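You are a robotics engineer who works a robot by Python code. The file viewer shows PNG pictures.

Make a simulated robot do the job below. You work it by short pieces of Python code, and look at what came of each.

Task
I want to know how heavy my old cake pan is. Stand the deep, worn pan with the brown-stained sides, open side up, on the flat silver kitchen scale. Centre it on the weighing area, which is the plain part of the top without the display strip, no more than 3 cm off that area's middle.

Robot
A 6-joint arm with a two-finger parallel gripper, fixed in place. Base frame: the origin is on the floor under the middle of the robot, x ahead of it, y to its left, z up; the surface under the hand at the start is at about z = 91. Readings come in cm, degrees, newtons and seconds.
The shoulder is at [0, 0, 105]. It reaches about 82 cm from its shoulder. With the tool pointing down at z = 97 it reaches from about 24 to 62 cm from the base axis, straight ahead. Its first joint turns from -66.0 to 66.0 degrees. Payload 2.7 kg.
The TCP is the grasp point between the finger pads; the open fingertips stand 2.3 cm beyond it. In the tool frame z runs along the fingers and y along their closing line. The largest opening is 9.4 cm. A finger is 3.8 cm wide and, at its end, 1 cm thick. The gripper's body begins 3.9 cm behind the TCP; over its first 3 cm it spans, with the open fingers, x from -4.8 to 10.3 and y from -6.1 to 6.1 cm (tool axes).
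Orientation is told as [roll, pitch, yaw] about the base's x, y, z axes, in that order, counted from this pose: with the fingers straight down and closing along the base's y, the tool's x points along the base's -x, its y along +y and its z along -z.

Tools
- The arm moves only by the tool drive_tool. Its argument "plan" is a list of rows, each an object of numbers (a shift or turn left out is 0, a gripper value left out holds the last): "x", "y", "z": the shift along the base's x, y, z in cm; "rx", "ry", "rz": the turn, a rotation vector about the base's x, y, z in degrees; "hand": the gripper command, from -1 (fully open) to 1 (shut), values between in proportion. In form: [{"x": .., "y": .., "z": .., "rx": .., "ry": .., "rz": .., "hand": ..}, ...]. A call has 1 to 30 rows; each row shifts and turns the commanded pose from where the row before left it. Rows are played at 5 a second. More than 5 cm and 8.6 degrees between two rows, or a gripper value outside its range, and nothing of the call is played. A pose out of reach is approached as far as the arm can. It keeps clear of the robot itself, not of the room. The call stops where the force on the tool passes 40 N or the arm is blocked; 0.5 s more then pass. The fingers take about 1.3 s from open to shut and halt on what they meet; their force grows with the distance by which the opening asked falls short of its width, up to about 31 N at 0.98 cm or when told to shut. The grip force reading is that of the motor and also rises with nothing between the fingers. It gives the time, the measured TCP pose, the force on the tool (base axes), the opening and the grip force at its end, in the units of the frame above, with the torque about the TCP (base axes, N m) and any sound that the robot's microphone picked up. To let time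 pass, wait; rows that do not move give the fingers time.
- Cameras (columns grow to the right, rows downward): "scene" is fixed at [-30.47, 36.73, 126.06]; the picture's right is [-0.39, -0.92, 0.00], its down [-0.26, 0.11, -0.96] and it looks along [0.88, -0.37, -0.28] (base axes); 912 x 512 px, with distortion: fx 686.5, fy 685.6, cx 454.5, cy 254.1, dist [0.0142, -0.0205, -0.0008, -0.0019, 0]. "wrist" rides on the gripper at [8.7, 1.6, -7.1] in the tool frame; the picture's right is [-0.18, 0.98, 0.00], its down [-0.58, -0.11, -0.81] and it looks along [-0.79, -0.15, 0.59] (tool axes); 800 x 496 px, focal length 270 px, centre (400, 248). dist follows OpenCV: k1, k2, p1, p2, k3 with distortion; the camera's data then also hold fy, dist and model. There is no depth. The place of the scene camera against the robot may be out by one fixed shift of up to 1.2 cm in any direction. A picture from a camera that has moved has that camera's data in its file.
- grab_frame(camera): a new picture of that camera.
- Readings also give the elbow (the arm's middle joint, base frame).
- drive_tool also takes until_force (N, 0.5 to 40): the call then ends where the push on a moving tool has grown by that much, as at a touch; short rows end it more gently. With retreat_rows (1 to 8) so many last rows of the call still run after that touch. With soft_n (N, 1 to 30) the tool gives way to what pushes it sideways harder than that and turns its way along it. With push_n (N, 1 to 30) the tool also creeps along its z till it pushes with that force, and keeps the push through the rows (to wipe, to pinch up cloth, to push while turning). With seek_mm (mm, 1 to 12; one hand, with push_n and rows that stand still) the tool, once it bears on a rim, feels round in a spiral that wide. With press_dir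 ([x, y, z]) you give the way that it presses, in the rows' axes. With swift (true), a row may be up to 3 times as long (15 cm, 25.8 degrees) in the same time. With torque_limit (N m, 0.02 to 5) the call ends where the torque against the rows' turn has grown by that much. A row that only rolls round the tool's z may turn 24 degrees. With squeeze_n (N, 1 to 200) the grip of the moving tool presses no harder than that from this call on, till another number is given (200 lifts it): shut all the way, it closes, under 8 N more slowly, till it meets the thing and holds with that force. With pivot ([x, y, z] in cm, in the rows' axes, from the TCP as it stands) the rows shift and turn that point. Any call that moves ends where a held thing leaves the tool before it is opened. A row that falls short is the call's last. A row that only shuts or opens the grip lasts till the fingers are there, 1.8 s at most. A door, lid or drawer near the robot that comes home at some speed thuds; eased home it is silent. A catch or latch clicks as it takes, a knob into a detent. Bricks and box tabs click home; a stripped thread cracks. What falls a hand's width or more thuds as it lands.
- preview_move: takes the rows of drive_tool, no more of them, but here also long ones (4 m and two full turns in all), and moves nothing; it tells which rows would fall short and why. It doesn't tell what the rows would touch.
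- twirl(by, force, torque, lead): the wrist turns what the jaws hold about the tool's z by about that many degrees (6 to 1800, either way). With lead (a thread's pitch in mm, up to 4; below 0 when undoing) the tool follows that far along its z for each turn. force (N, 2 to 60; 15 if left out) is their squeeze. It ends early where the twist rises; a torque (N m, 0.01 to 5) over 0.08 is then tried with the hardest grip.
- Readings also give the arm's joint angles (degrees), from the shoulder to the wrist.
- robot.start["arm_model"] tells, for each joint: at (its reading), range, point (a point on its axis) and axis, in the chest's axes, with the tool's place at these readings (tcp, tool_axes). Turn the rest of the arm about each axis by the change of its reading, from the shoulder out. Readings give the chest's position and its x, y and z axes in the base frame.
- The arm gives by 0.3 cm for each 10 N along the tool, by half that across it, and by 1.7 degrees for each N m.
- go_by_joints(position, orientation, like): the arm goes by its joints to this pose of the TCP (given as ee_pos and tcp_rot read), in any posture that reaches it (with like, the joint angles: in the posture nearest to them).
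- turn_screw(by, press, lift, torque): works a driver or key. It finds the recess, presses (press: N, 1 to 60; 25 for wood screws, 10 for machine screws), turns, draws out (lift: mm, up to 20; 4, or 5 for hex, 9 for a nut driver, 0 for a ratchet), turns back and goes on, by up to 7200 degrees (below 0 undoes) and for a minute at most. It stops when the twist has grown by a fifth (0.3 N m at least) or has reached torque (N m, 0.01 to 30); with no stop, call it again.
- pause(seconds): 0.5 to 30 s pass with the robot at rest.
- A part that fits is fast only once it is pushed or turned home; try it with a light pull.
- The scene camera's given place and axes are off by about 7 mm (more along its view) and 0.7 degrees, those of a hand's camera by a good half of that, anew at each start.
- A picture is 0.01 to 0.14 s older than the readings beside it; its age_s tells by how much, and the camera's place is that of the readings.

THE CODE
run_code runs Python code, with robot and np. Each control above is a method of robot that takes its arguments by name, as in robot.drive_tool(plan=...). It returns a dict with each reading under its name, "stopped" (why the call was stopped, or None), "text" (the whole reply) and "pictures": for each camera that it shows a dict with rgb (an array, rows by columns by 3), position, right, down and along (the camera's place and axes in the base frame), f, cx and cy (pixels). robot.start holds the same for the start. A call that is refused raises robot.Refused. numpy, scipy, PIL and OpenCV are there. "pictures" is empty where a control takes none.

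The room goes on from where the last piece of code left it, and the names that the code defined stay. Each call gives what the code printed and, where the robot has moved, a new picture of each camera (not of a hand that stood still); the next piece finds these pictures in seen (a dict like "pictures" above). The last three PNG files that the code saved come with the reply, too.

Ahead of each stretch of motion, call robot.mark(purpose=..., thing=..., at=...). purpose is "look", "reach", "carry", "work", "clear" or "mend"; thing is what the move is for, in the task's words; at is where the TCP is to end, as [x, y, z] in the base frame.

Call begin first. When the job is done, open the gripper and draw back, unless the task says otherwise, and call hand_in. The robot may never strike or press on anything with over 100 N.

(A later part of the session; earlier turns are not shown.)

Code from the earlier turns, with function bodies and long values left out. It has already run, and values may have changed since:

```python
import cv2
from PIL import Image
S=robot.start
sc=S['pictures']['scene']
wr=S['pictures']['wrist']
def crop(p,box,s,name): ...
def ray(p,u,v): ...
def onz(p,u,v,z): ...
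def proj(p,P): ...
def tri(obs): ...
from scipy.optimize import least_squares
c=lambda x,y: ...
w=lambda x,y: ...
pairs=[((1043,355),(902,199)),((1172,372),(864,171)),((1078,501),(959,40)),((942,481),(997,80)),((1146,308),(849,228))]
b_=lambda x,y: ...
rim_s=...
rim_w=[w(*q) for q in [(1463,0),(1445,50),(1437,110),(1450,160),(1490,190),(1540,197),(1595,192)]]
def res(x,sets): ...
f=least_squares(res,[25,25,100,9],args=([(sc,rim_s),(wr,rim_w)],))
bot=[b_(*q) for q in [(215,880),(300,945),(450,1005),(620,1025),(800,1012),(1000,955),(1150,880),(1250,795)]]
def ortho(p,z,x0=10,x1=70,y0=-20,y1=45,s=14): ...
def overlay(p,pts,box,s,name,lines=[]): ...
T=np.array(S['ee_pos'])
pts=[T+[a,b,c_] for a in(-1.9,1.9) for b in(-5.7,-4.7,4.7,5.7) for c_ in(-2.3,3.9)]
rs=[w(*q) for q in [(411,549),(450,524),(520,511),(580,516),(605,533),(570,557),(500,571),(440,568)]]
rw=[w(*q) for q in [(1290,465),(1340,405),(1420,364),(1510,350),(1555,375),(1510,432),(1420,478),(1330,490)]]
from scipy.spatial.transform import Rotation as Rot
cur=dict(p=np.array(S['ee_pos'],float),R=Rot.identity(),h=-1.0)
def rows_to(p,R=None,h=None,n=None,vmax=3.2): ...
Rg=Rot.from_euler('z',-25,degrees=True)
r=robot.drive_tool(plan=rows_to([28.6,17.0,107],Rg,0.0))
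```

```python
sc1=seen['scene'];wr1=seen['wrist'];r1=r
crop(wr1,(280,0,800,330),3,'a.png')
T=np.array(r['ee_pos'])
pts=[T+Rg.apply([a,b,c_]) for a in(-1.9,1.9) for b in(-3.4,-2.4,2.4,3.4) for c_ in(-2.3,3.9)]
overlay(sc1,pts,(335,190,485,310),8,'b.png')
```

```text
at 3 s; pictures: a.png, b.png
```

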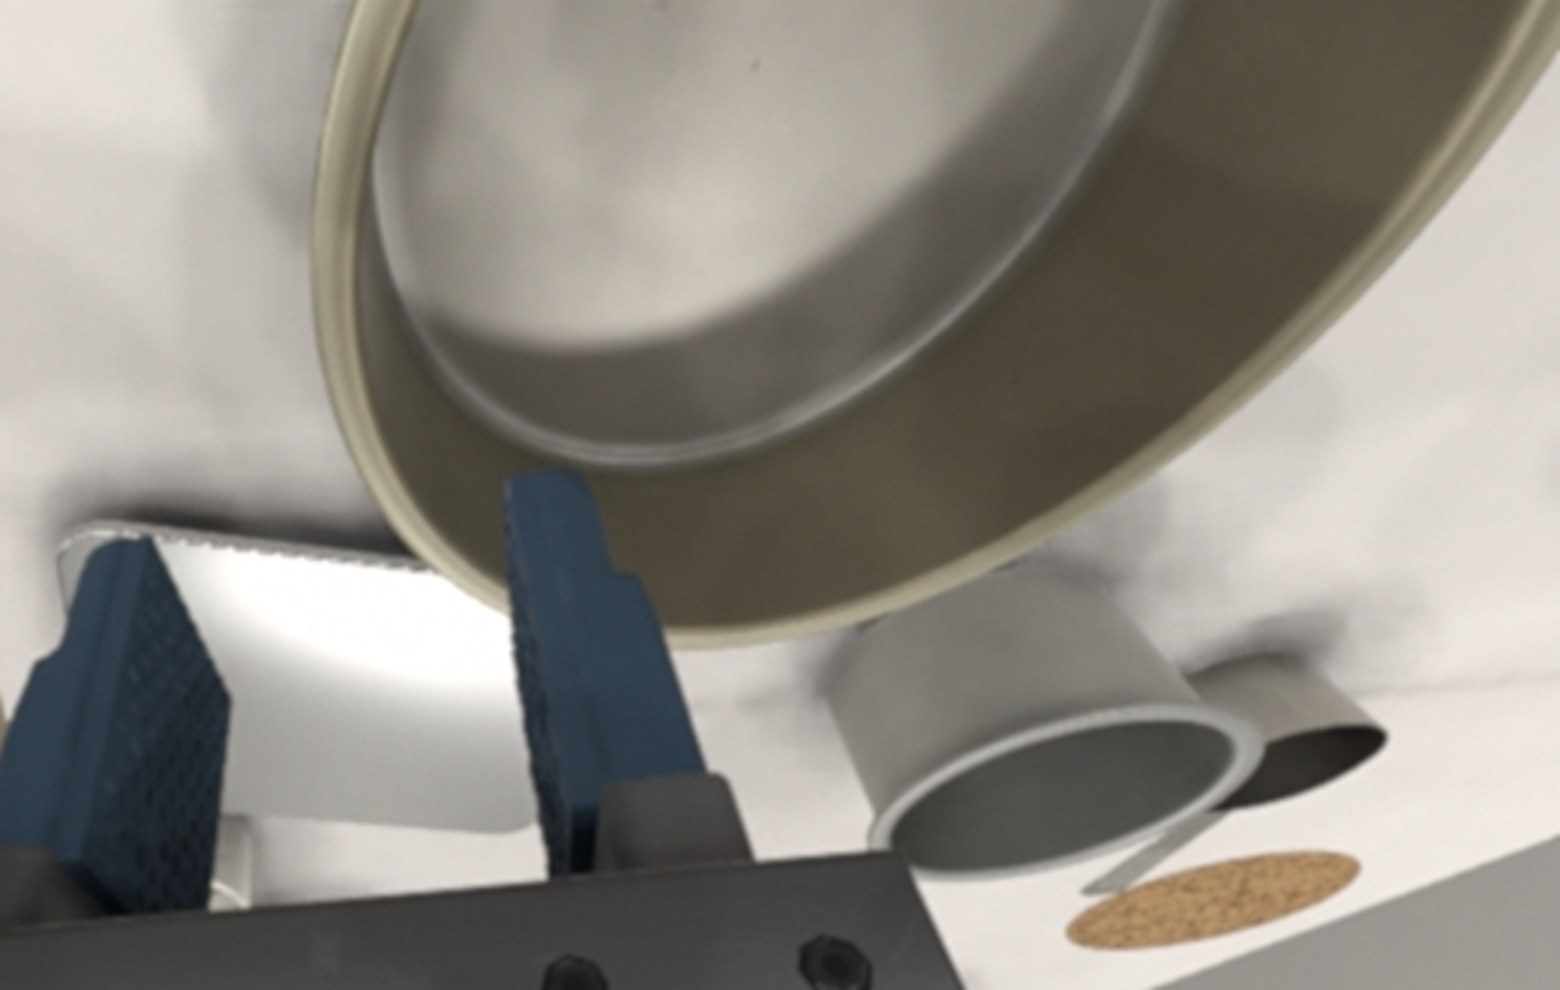

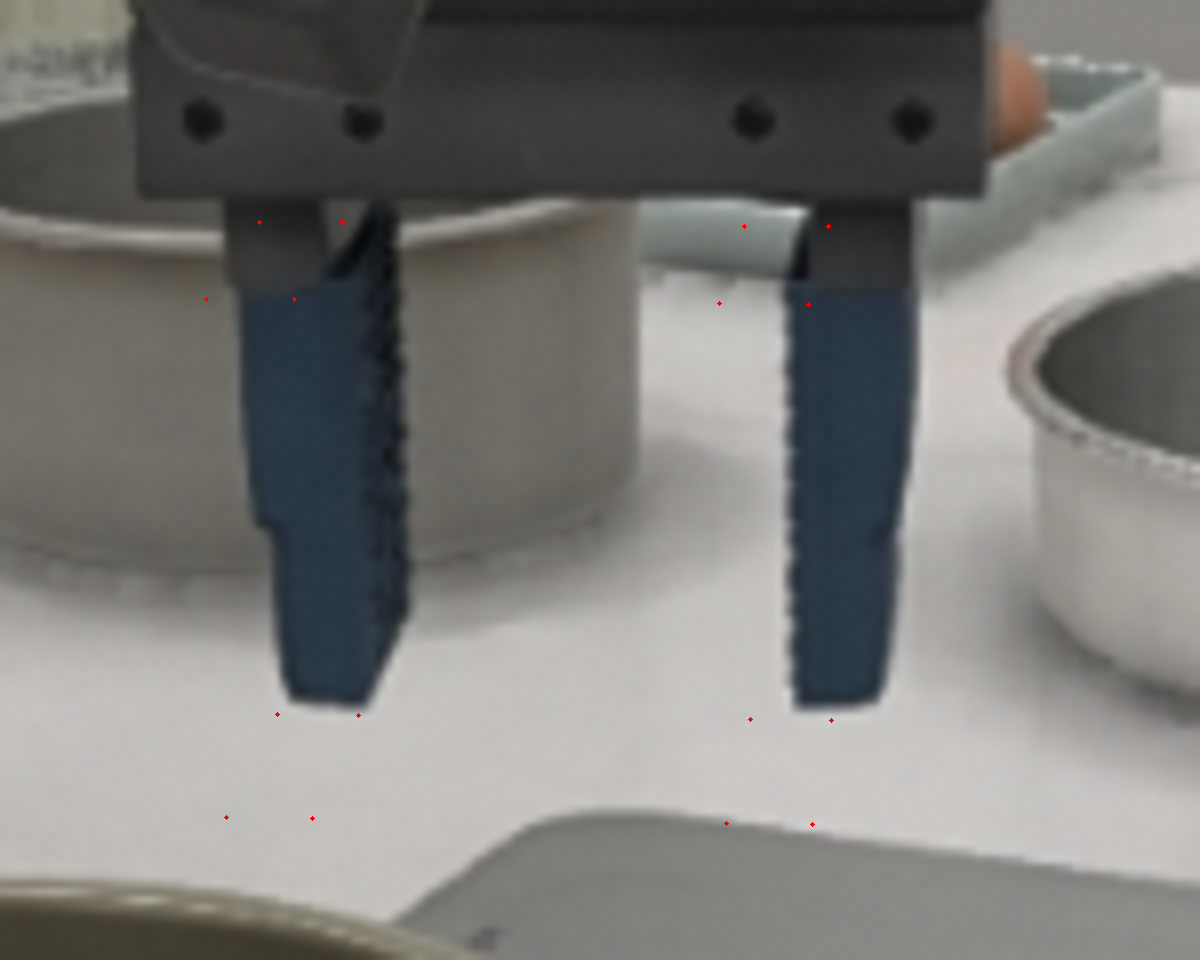

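```python
a_=lambda x,y:(280+x/3-.5,y/3-.5)
rim_w1=[a_(*q) for q in [(352,3),(322,100),(309,230),(318,370),(360,500),(420,565),(490,610),(700,650),(800,638),(900,610),(1020,558),(1170,465),(1300,350),(1420,220),(1555,55)]]
f=least_squares(res,[32,25,98,9],args=([(wr1,rim_w1),(wr,rim_w)],));print('wrist only',f.x,np.abs(f.fun).max())
T0=np.array(S['ee_pos']);T1=np.array(r1['ee_pos'])
obs=[(T0+[-1.8,4.7,-2.2],(505+367/8-.5,90+725/8-.5)),(T0+[-1.8,-4.7,-2.2],(505+955/8-.5,90+677/8-.5)),(T0+[1.8,-4.7,-2.2],(505+801/8-.5,90+637/8-.5)),
(T1+Rg.apply([-1.8,2.4,-2.2]),(335+368/8-.5,190+708/8-.5)),(T1+Rg.apply([-1.8,-2.4,-2.2]),(335+793/8-.5,190+712/8-.5)),(T1+Rg.apply([1.8,2.4,-2.2]),(335+411/8-.5,190+612/8-.5))]
def adj(p,x):
    q=dict(p);R=Rot.from_rotvec(x[3:6],degrees=True);q['position']=p['position']+x[:3]
    for k in('right','down','along'):q[k]=R.apply(p[k])
    return q
def adjw(p,x,Rt):
    return adj(p,np.r_[Rt.apply(x[:3]),Rt.apply(x[3:6])])
def resall(x):
    s=adj(sc,x[:6]);w0=adjw(wr,x[6:12],Rot.identity());w1=adjw(wr1,x[6:12],Rg)
    out=list(x[:3]/0.7)+list(x[3:6]/0.5)+list(x[6:9]/0.25)+list(x[9:12]/0.3)
    for P,uv in obs: out+=list((proj(s,P)[0]-uv)/1.0)
    for P,uv in [(T0+[-1.8,4.7,-2.2],(160+1050/3,120+88/3)),(T0+[-1.8,-4.7,-2.2],(160+360/3,120+200/3)),(T0+[1.8,-4.7,-2.2],(160+467/3,120+353/3)),(T0+[1.8,4.7,-2.2],(160+1019/3,120+280/3))]:
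        out+=list((proj(w0,P)[0]-uv)/3.0)
    out+=list(np.array(res(x[12:16],[(s,rim_s)]))/0.5)+list(np.array(res(x[12:16],[(w0,rim_w),(w1,rim_w1)]))/0.15)
    for a,b in pairs[:4]:
        out+=list((onz(s,*c(*a),x[16])-onz(w0,*w(*b),x[16]))[:2]/0.25)
    return out
F=least_squares(resall,np.r_[np.zeros(12),32,25,98,9.8,93]);x=F.x;print(x)
scA=adj(sc,x[:6]);w0A=adjw(wr,x[6:12],Rot.identity());w1A=adjw(wr1,x[6:12],Rg);XC=x.copy()
for z in (90.5,91,91.5):
    g=least_squares(lambda x:res([x[0],x[1],z,x[2]],[(scA,bot)]),[25,25,9]);print('bot',z,g.x)
inn=[a_(*q) for q in [(415,3),(375,130),(357,260),(370,400),(420,520),(700,627),(850,603),(1020,530),(1200,400),(1380,210),(1520,10)]]
print('inner',least_squares(lambda y:res([y[0],y[1],XC[14],y[2]],[(w1A,inn)]),[25,25,9]).x)
kw=dict(x0=25,x1=60,y0=-15,y1=25,s=22)
Image.fromarray(ortho(scA,x[16],**kw)).save('a.png');Image.fromarray(ortho(w0A,x[16],**kw)).save('b.png');Image.fromarray(ortho(w1A,x[16],**kw)).save('c.png')
```

```text
wrist only [32.34 25.2  98.57  9.84] 0.15043177281946818
[ 0.56  0.39 -0.63  0.37  0.52  0.07  0.11  0.18 -0.4   0.25  0.02 -0.07
 32.48 25.4  98.29  9.81 92.67]
bot 90.5 [33.71 25.4   8.97]
bot 91 [32.8  25.56  8.85]
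bot 91.5 [31.89 25.73  8.72]
inner [32.43 25.42  8.92]
at 3 s; pictures: a.png, b.png, c.png
```

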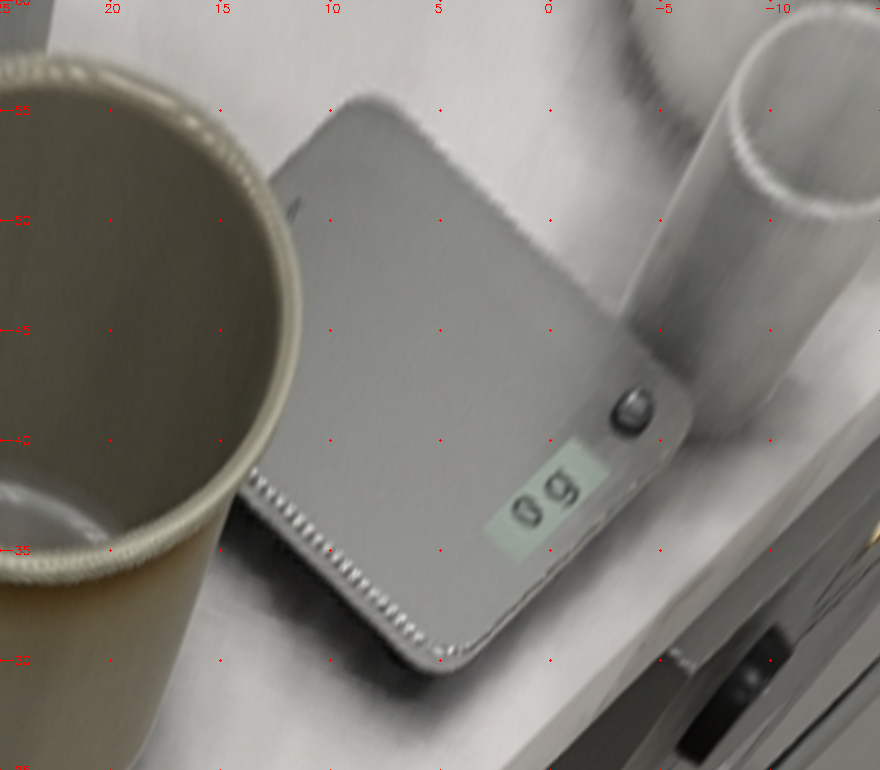

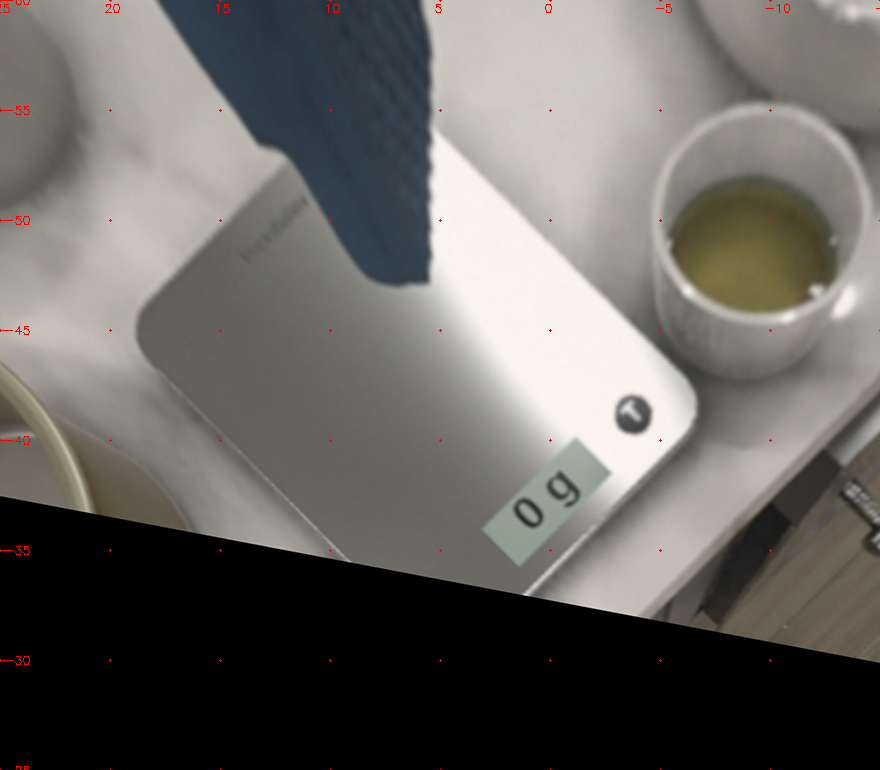

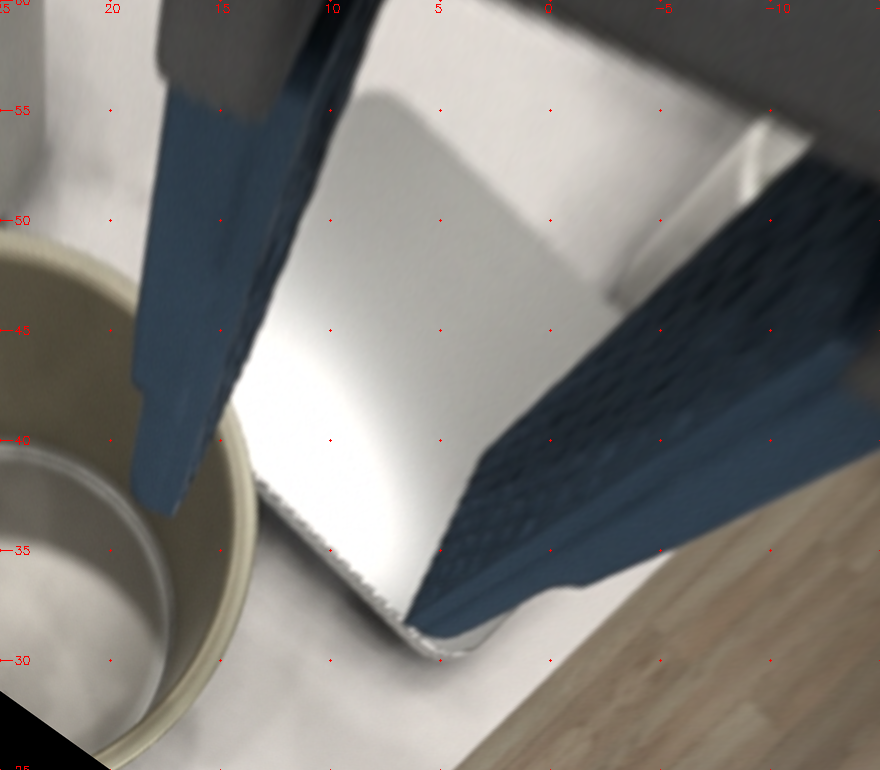

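```python
robot.mark(purpose='reach',thing='deep, worn pan with the brown-stained sides',at=[28.55,16.95,96.0])
r=robot.drive_tool(plan=rows_to([28.55,16.95,96.0],h=0.3,n=8));print(r['text'])
if r['stopped'] is None and np.linalg.norm(r['force'])<5:
    r=robot.drive_tool(plan=[dict(hand=1.0),dict(hand=1.0),dict(hand=1.0)]);cur['h']=1.0;print(r['text'])
```

```text
t: 5.1
ee_pos: [28.5, 16.87, 96.12]
tcp_rot: [0.1, 0.3, -24.9]
force: [0.2, 0.4, 0.8]
torque: [0.0, -0.04, 0.0]
grip_width: 3.17
grip_force: 0.0
joint angles: [-38.7, 12.5, 0.0, 126.5, 0.5, 40.9, 63.3]
elbow: [7.38, 6.0, 135.66]
joints allow a turn about the tool's z of: [100.0, -230.0]
chest position: [0.01, -0.0, 105.04]
chest axes: [[1.0, 0.0, 0.0], [0.0, 1.0, 0.0], [0.0, 0.0, 1.0]]
t: 6.5
ee_pos: [28.5, 16.9, 96.16]
tcp_rot: [0.9, 0.2, -24.7]
force: [-0.2, 0.7, 0.2]
mean force: [-0.09, 0.14, 0.53]
torque: [0.36, -0.19, 0.08]
grip_width: 1.29
grip_force: 31.1
joint angles: [-38.6, 12.3, 0.0, 126.7, 1.0, 40.3, 62.7]
elbow: [7.14, 5.98, 135.58]
joints allow a turn about the tool's z of: [100.0, -230.0]
chest position: [0.01, -0.0, 105.04]
chest axes: [[1.0, 0.0, 0.0], [0.0, 1.0, 0.0], [0.0, 0.0, 1.0]]
at 7 s; pictures: scene, wrist
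```

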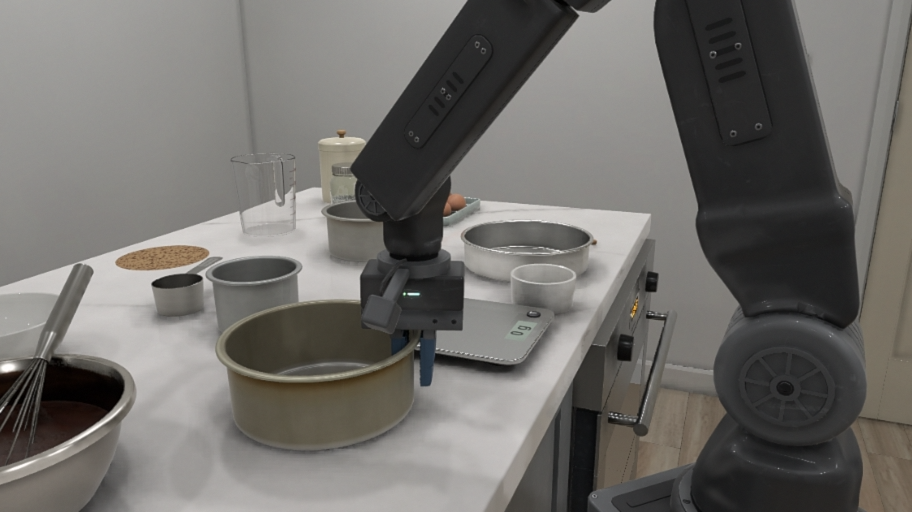

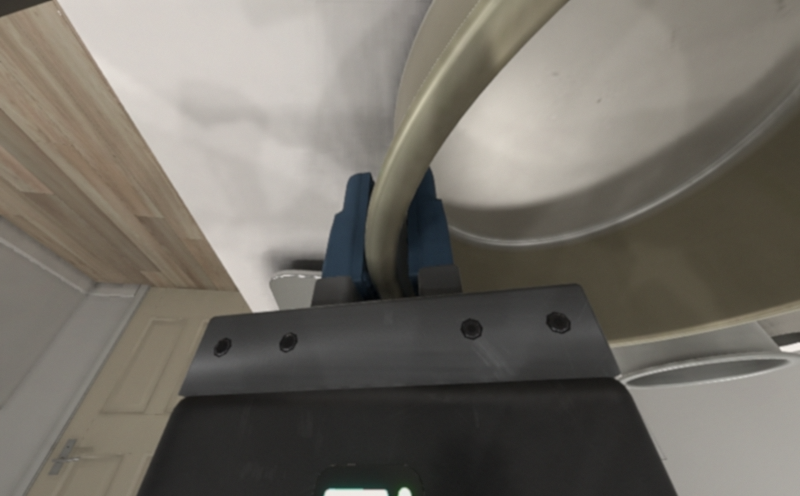

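```python
sc2=seen['scene'];wr2=seen['wrist'];r2=r
robot.mark(purpose='carry',thing='deep, worn pan with the brown-stained sides',at=[28.55,16.95,102.5])
r=robot.drive_tool(plan=rows_to([28.55,16.95,102.5],n=6));print(r['text'])
```

```text
t: 8.4
ee_pos: [28.38, 16.78, 102.66]
tcp_rot: [0.2, 0.3, -24.9]
force: [-0.6, -0.4, -0.1]
torque: [0.02, 0.01, 0.02]
grip_width: 0.01
grip_force: 24.3
joint angles: [-38.8, 4.4, 0.0, 122.1, 0.4, 53.4, 63.5]
elbow: [4.04, 3.31, 137.03]
joints allow a turn about the tool's z of: [110.0, -230.0]
chest position: [0.01, -0.0, 105.04]
chest axes: [[1.0, 0.0, 0.0], [0.0, 1.0, 0.0], [0.0, 0.0, 1.0]]
stopped in row 6: the held thing left the tool; the commanded pose is now the measured one
at 8 s; pictures: scene, wrist
```

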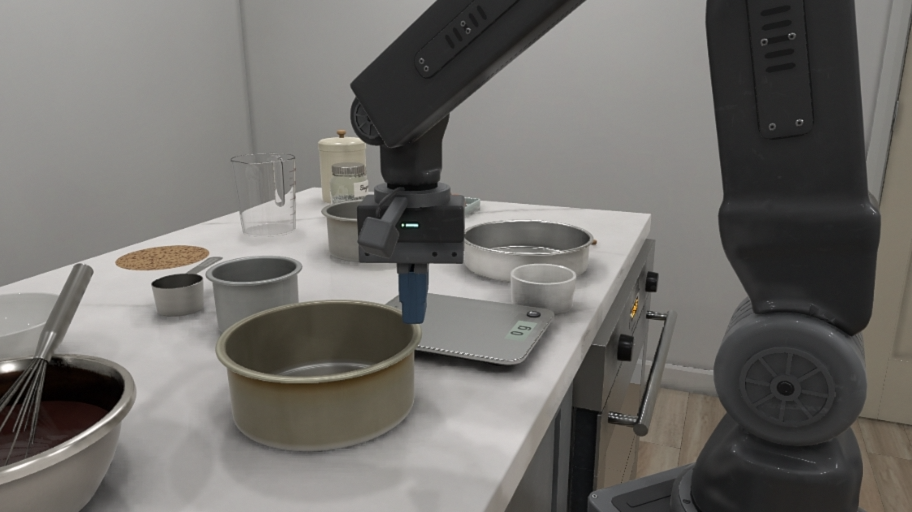

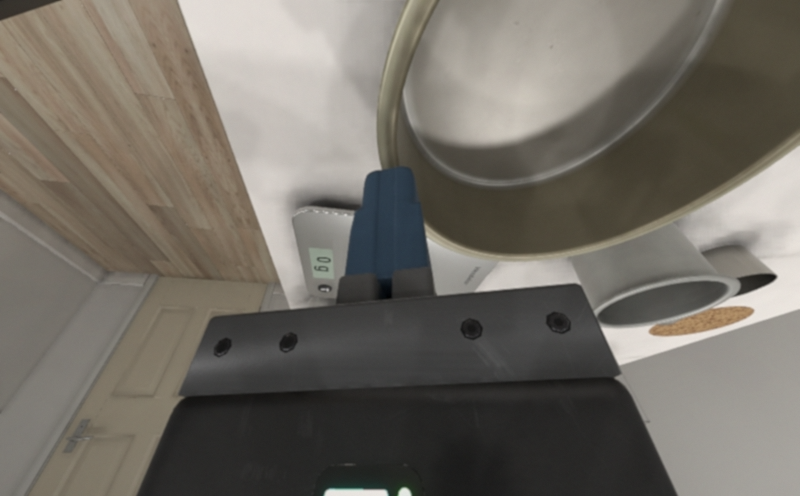

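```python
sc3=seen['scene'];wr3=seen['wrist'];r3=r
cur['p']=np.array(r['ee_pos'])
box=(200,285,460,460)
ims=[np.array(Image.fromarray(p['rgb']).crop(box).resize((260*4,175*4),Image.BICUBIC)) for p in (sc2,sc3)]
Image.fromarray(np.vstack(ims)).save('a.png')
d=np.abs(sc2['rgb'].astype(int)-sc3['rgb']).sum(2)
Image.fromarray(np.clip(d*3,0,255).astype(np.uint8)).crop(box).resize((260*4,175*4),Image.BICUBIC).save('b.png')
crop(wr2,(290,90,530,320),5,'c.png')
```

```text
at 8 s; pictures: a.png, b.png, c.png
```

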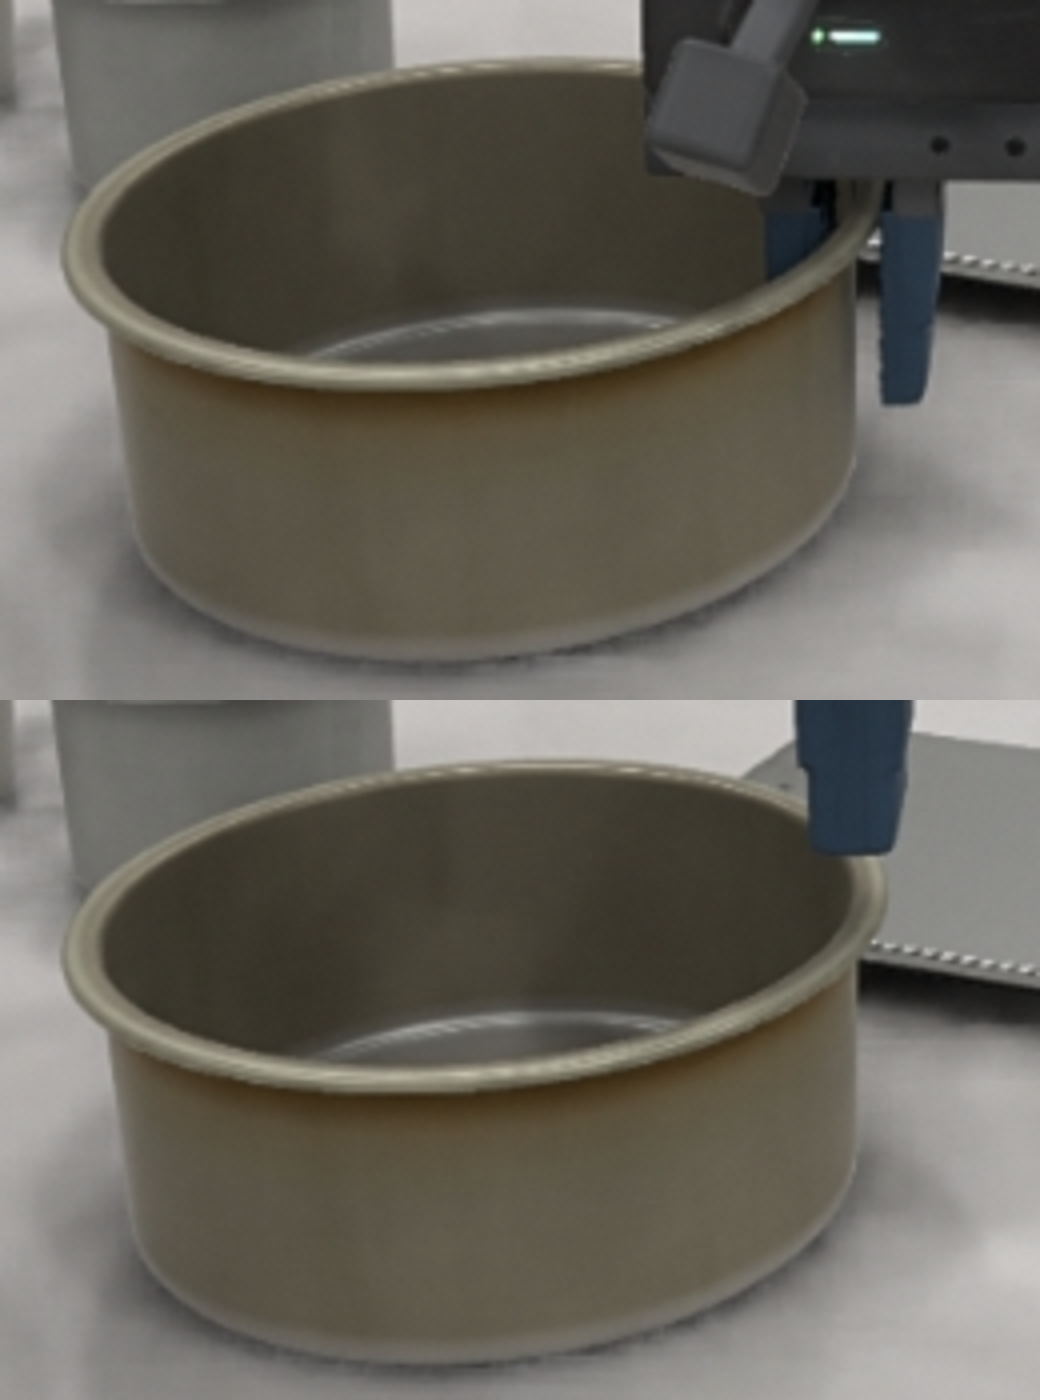

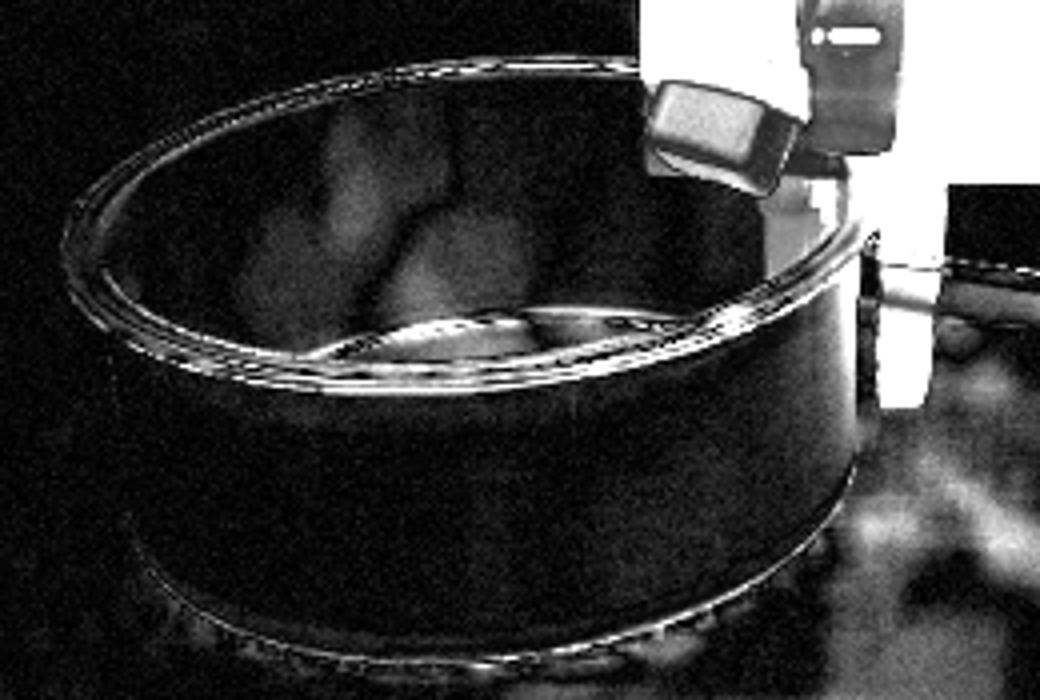

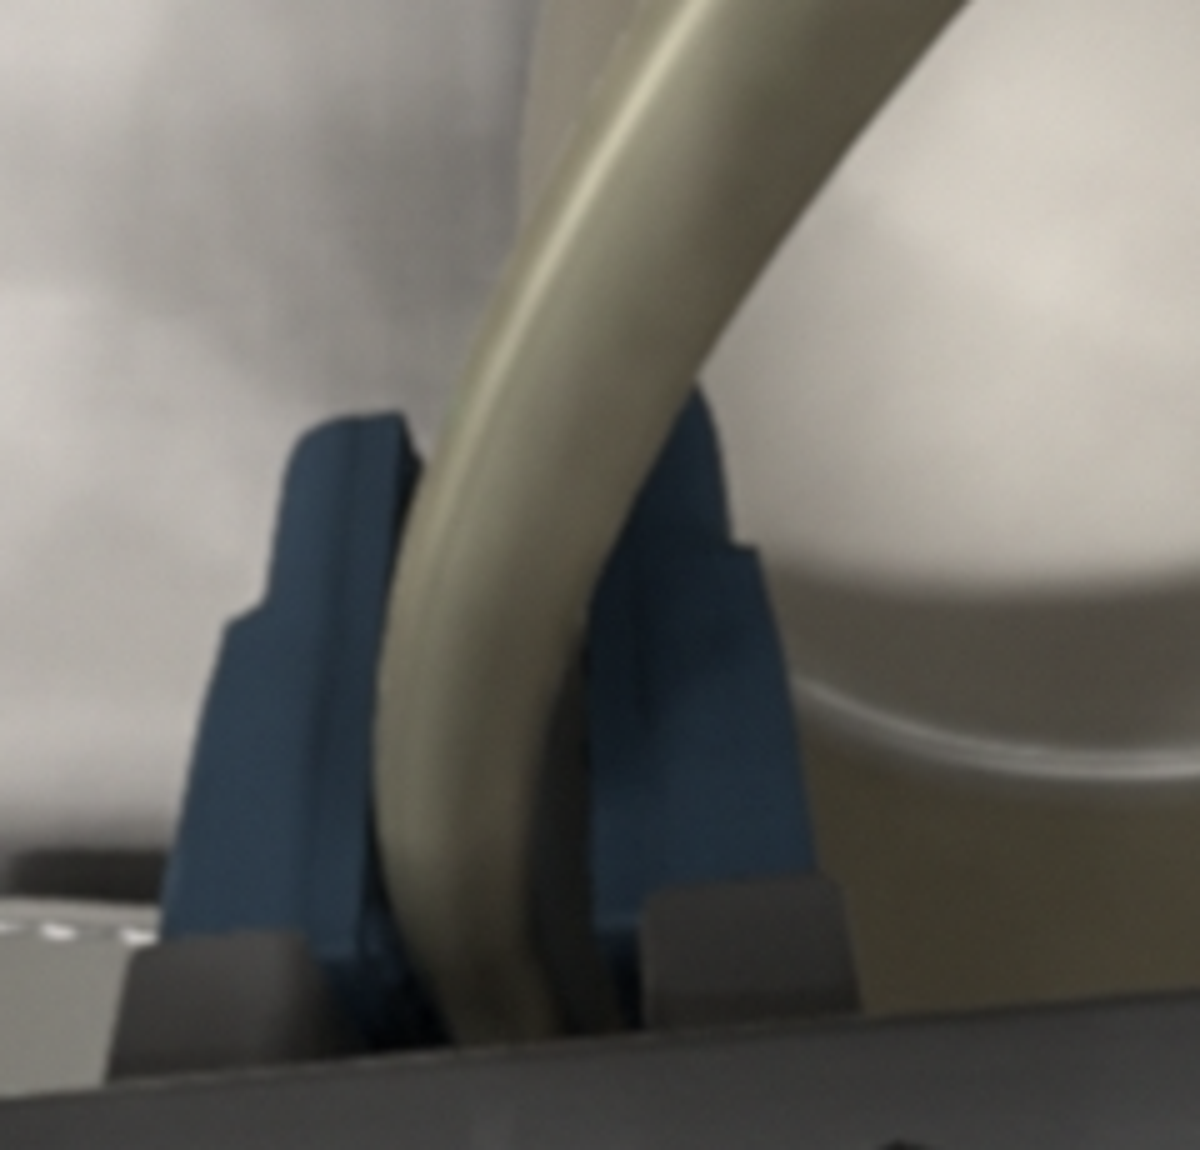

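```python
nv=Rg.apply([0,1,0]);tv=Rg.apply([1,0,0])
Rt=Rot.from_rotvec(tv*10,degrees=True)*Rg
cur['R']=Rot.from_euler('xyz',r3['tcp_rot'],degrees=True)
robot.mark(purpose='mend',thing='deep, worn pan with the brown-stained sides',at=[28.6,17.15,95.7])
A=rows_to([28.15,16.15,102.0],Rt,0.2,n=4)
for q in A:q['hand']=0.2
B=rows_to([28.62,17.17,95.7],n=6)
r=robot.drive_tool(plan=A+B);print(r['text'])
if r['stopped'] is None and np.linalg.norm(r['force'])<5:
    r=robot.drive_tool(plan=[dict(hand=1.0)]*3,squeeze_n=200);cur['h']=1.0;print(r['text'])
```

```text
t: 10.7
ee_pos: [28.72, 17.22, 95.55]
tcp_rot: [9.9, 0.0, -24.8]
force: [0.6, 0.5, -0.4]
torque: [-0.02, -0.01, 0.0]
grip_width: 3.79
grip_force: 0.0
joint angles: [-36.7, 10.8, 0.0, 129.7, 9.2, 31.0, 54.1]
elbow: [6.76, 5.23, 135.44]
joints allow a turn about the tool's z of: [120.0, -220.0]
chest position: [0.01, -0.0, 105.04]
chest axes: [[1.0, 0.0, 0.0], [0.0, 1.0, 0.0], [0.0, 0.0, 1.0]]
t: 12.5
ee_pos: [28.7, 17.18, 95.55]
tcp_rot: [9.5, -0.1, -24.9]
force: [0.1, 0.3, 0.3]
mean force: [0.05, -0.05, 0.16]
torque: [-0.23, 0.1, -0.02]
grip_width: 0.7
grip_force: 30.9
joint angles: [-36.8, 10.9, 0.0, 129.7, 8.7, 31.3, 54.6]
elbow: [7.02, 5.09, 136.03]
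joints allow a turn about the tool's z of: [110.0, -220.0]
chest position: [0.01, -0.0, 105.04]
chest axes: [[1.0, 0.0, 0.0], [0.0, 1.0, 0.0], [0.0, 0.0, 1.0]]
at 13 s; pictures: scene, wrist
```

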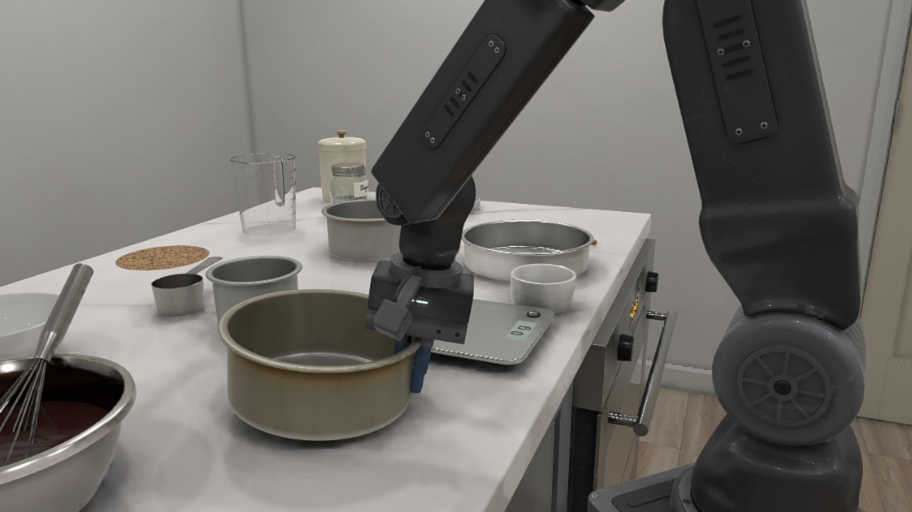

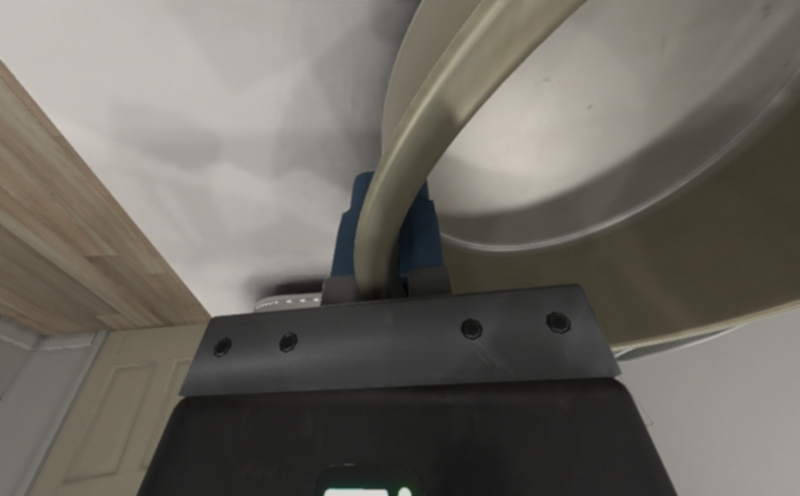

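```python
sc4=seen['scene'];wr4=seen['wrist'];r4=r
crop(sc4,(205,275,465,455),6,'a.png')
crop(wr4,(290,90,530,320),5,'c.png')
```

```text
at 13 s; pictures: a.png, c.png
```

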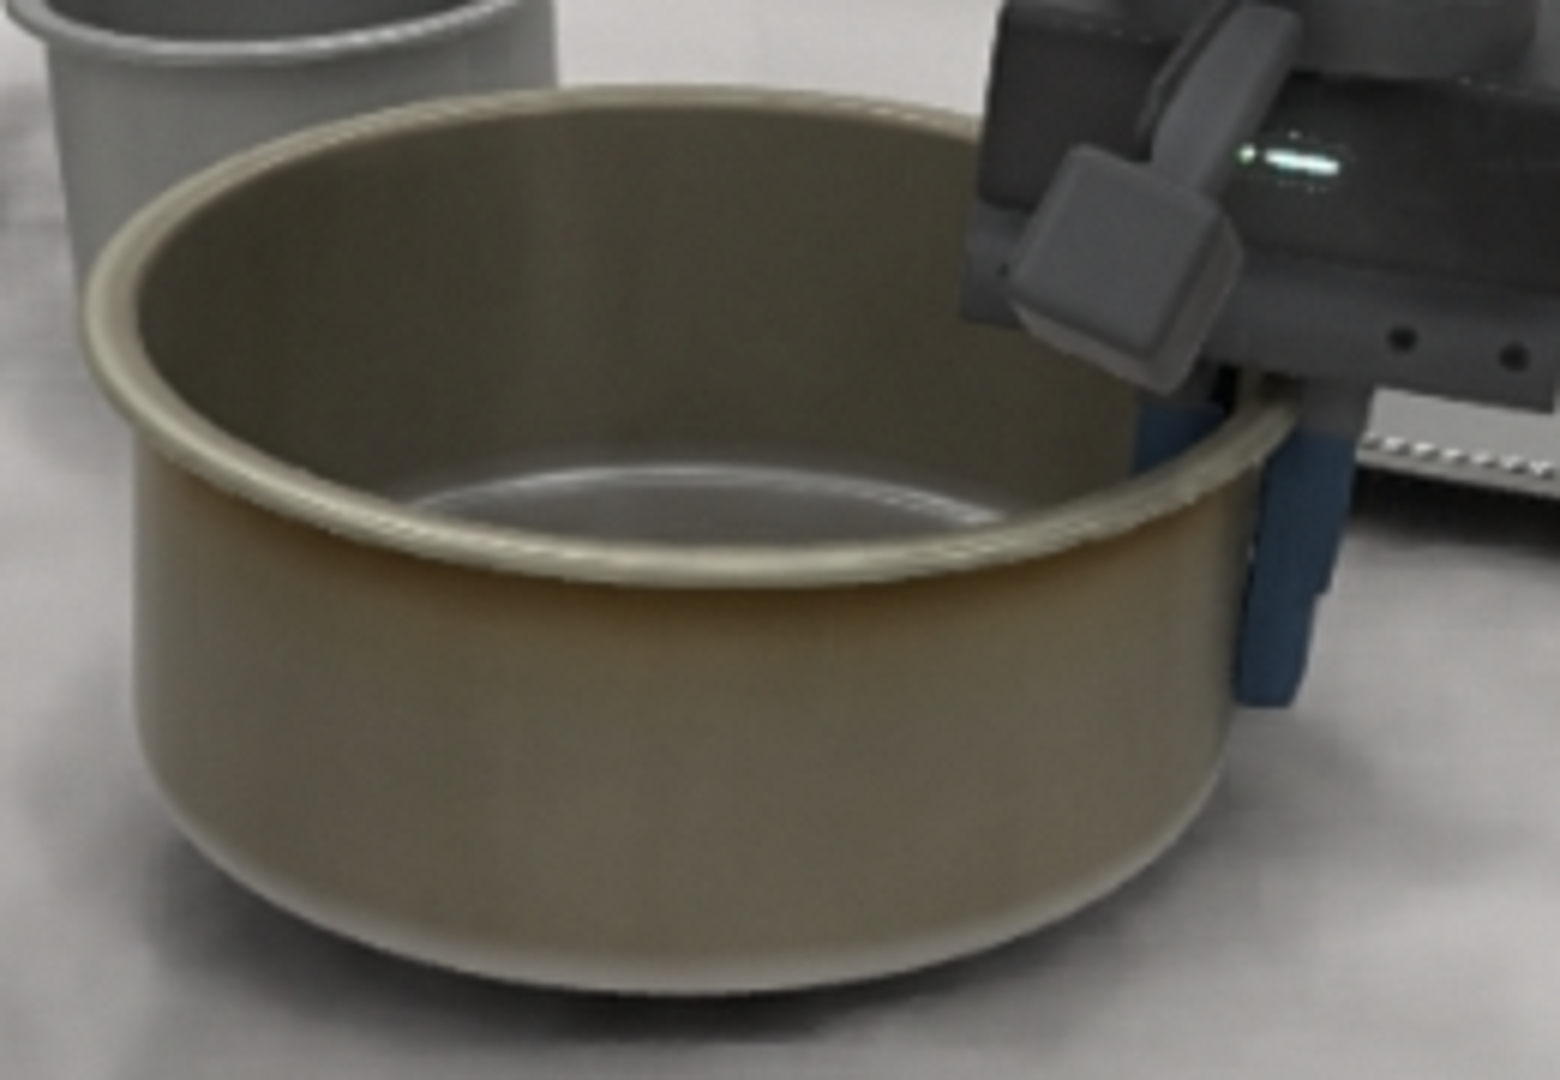

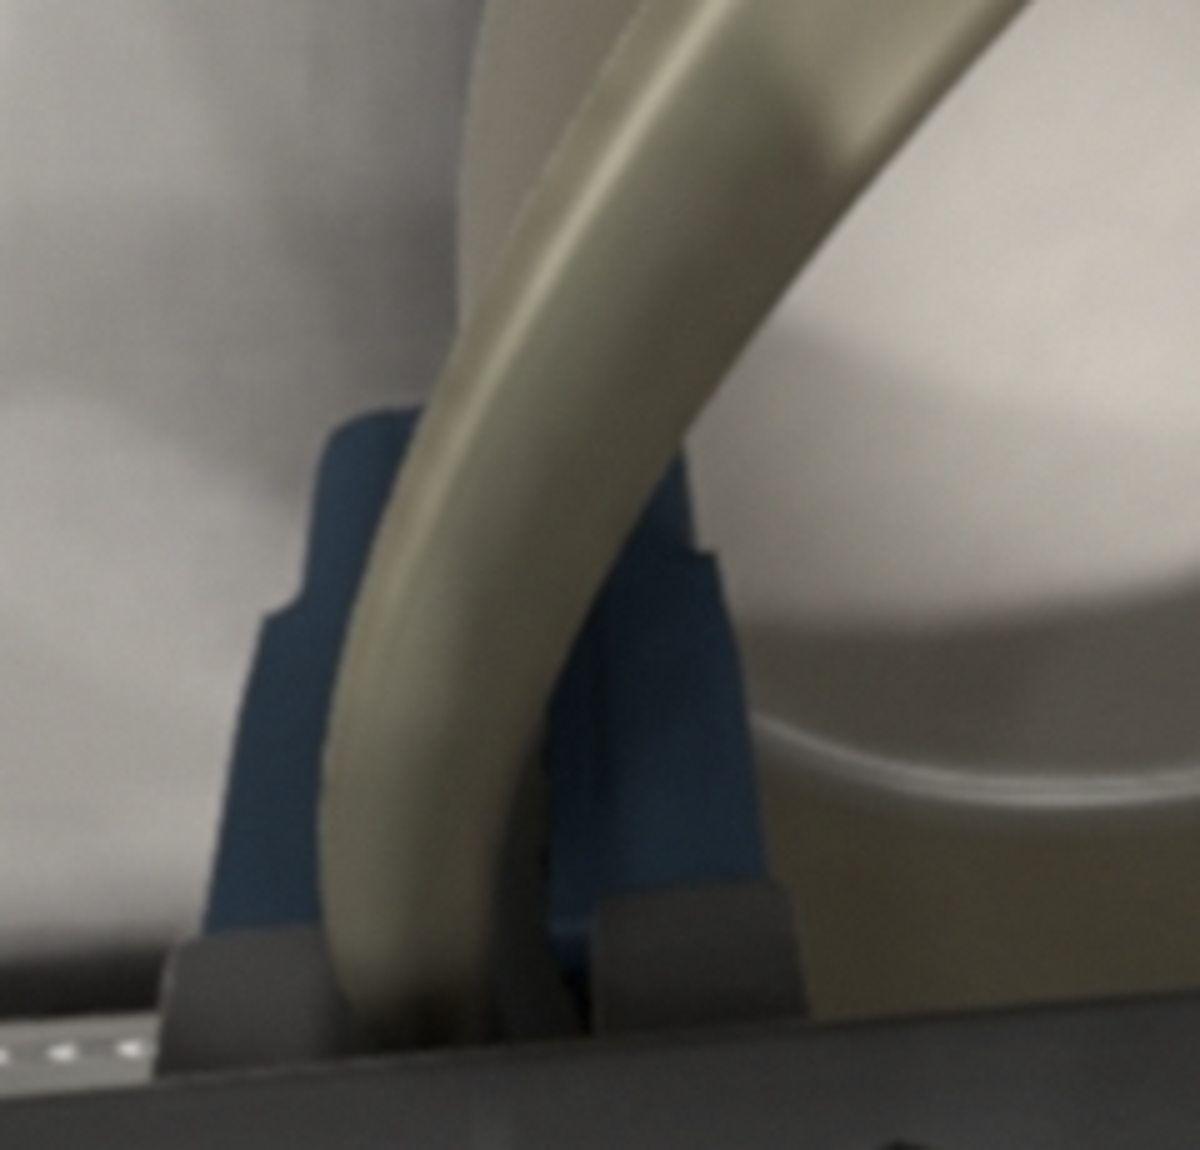

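```python
def fitrim(sets,x0,R=9.81):
    def rs(x):
        nrm=Rot.from_rotvec(tv*x[3]+nv*x[4],degrees=True).apply([0,0,1]);out=[]
        for p,pts,sg in sets:
            for u,v in pts:
                o,d=ray(p,u,v);P=o+d*((x[:3]-o)@nrm)/(d@nrm);e=P-x[:3];rr=np.linalg.norm(e);e/=rr
                tt=np.cross(nrm,e);m=np.cross(tt,d);m/=np.linalg.norm(m)
                out.append(((rr-(R-0.2))*abs(m@e)-0.2)/sg)
        return out
    f=least_squares(rs,np.r_[x0,0,0]);return f.x,np.abs(f.fun).max()
def wA(p,r): return adjw(p,XC[6:12],Rot.from_euler('xyz',r['tcp_rot'],degrees=True))
print('start',fitrim([(scA,rim_s,.1),(w1A,rim_w1,.1),(w0A,rim_w,.1)],[32,25,98]))
g=lambda x,y:(205+x/6-.5,275+y/6-.5)
rs4=[g(*q) for q in [(82,315),(120,230),(250,152),(400,108),(600,86),(800,90),(960,116),(1290,430),(1200,495),(1000,562),(750,590),(500,572),(300,518),(140,428)]]
k=lambda x,y:(290+x/5-.5,90+y/5-.5)
rw4=[k(*q) for q in [(645,2),(540,185),(430,395),(355,600),(320,820)]]+[(620,347),(700,333),(798,303)]
print('now',fitrim([(scA,rs4,.1)],[32,25,98]),fitrim([(scA,rs4,.1),(wA(wr4,r4),rw4,.2)],[32,25,98]))
```

```text
start (array([32.5 , 25.47, 98.27, -0.55,  0.57]), np.float64(1.9565691883755165))
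now (array([32.57, 24.63, 99.19,  6.27,  0.39]), np.float64(0.3683291370477987)) (array([32.29, 24.66, 99.31,  6.08,  0.56]), np.float64(1.0176407896159163))
at 13 s; pictures: none, as the robot has not moved
```

```python
Rl=Rot.from_rotvec(tv*4.0,degrees=True)*Rg
robot.mark(purpose='carry',thing='deep, worn pan with the brown-stained sides',at=[28.62,17.17,99.2])
r=robot.drive_tool(plan=rows_to([28.62,17.17,99.2],Rl,n=8)+[dict(hand=1.0)]*2);print(r['text'])
```

```text
t: 15.2
ee_pos: [28.67, 17.14, 99.32]
tcp_rot: [4.1, -0.1, -24.9]
force: [-1.0, -0.5, -2.2]
mean force: [0.12, 0.09, -2.55]
torque: [-0.21, 0.1, -0.03]
grip_width: 0.7
grip_force: 31.3
joint angles: [-38.3, 7.3, 0.0, 125.8, 2.5, 43.2, 61.5]
elbow: [5.41, 4.23, 136.39]
joints allow a turn about the tool's z of: [110.0, -230.0]
chest position: [0.01, -0.0, 105.04]
chest axes: [[1.0, 0.0, 0.0], [0.0, 1.0, 0.0], [0.0, 0.0, 1.0]]
at 15 s; pictures: scene, wrist
```

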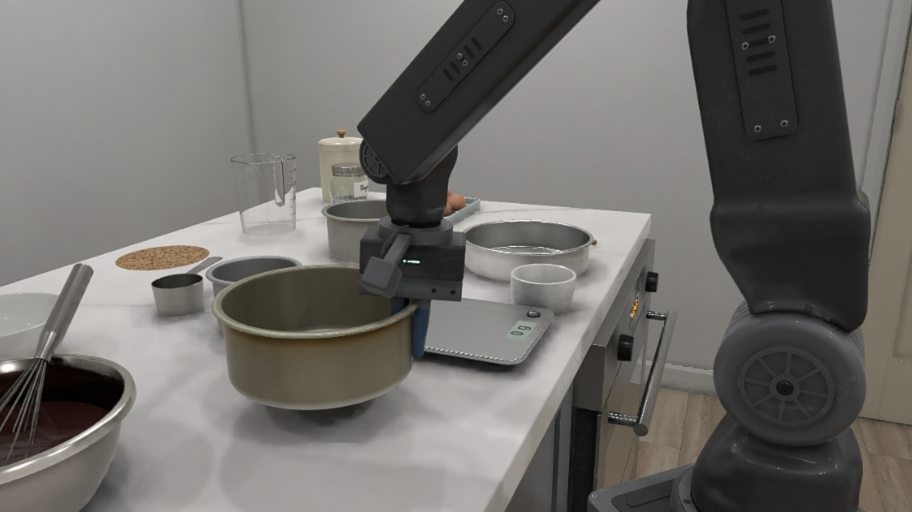

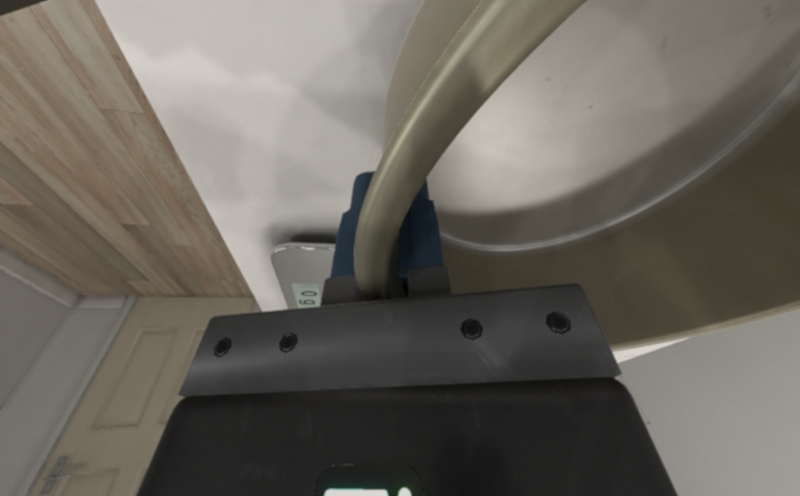

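```python
robot.mark(purpose='carry',thing='deep, worn pan with the brown-stained sides',at=[41.1,-0.3,98.5])
Rl=Rot.from_rotvec(tv*3.7,degrees=True)*Rg
N=14
P=rows_to([41.1,-0.3,98.5],Rl,n=N)
bump=np.diff(1.5*np.sin(np.pi*np.linspace(0,1,N+1)))
for q,b in zip(P,bump):q['z']+=float(b)
r=robot.drive_tool(plan=P);print(r['text'])
```

```text
t: 18.3
ee_pos: [40.97, -0.32, 98.65]
tcp_rot: [3.7, 0.0, -24.9]
force: [-0.8, -0.4, -2.2]
torque: [-0.2, 0.11, 0.02]
grip_width: 0.68
grip_force: 31.0
joint angles: [-5.0, 20.7, 0.0, 108.2, 4.4, 49.3, 27.1]
elbow: [13.91, 1.11, 133.88]
joints allow a turn about the tool's z of: [140.0, -200.0]
chest position: [0.01, -0.0, 105.04]
chest axes: [[1.0, 0.0, 0.0], [0.0, 1.0, 0.0], [0.0, 0.0, 1.0]]
at 18 s; pictures: scene, wrist
```

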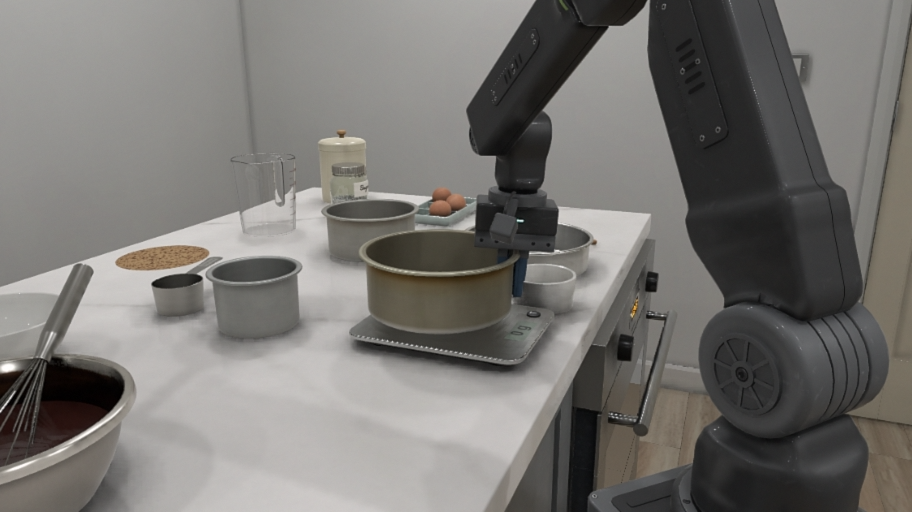

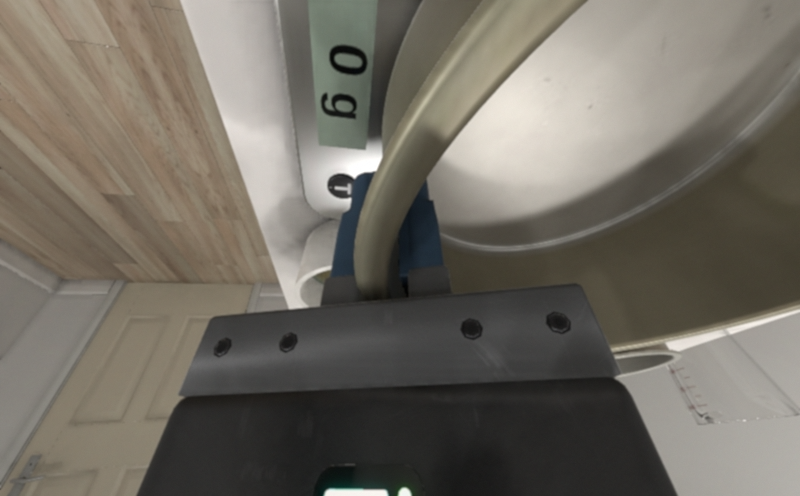

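```python
sc5=seen['scene'];wr5=seen['wrist'];r5=r
w5=wA(wr5,r5);s5=adj(sc5,XC[:6])
print(tri([(w0A,*w(902,199)),(w5,365.5,149),(scA,*c(1043,355))]))
print(tri([(w0A,*w(864,171)),(w5,318.5,145),(scA,*c(1172,372))]))
C=np.array(r5['ee_pos'])+nv*8.7
th=np.linspace(0,2*np.pi,48)
circ=lambda c,R,z:np.stack([c[0]+R*np.cos(th),c[1]+R*np.sin(th),np.full(len(th),z)],1)
print(C)
overlay(s5,np.vstack([circ(C,9.81,C[2]+2.8),circ(C,8.6,C[2]-4.55)]),(335,215,585,375),6,'a.png')
Image.fromarray(ortho(s5,XC[16],**kw)).save('b.png')
```

```text
(array([40.17, -0.98, 92.58]), [np.float64(0.06410125090408876), np.float64(0.14892287109990449), np.float64(0.09635927066400093)])
(array([38.52, -2.71, 92.57]), [np.float64(0.08053938858996132), np.float64(0.1425818635608606), np.float64(0.0905520544647218)])
[44.65  7.56 98.65]
at 18 s; pictures: a.png, b.png
```

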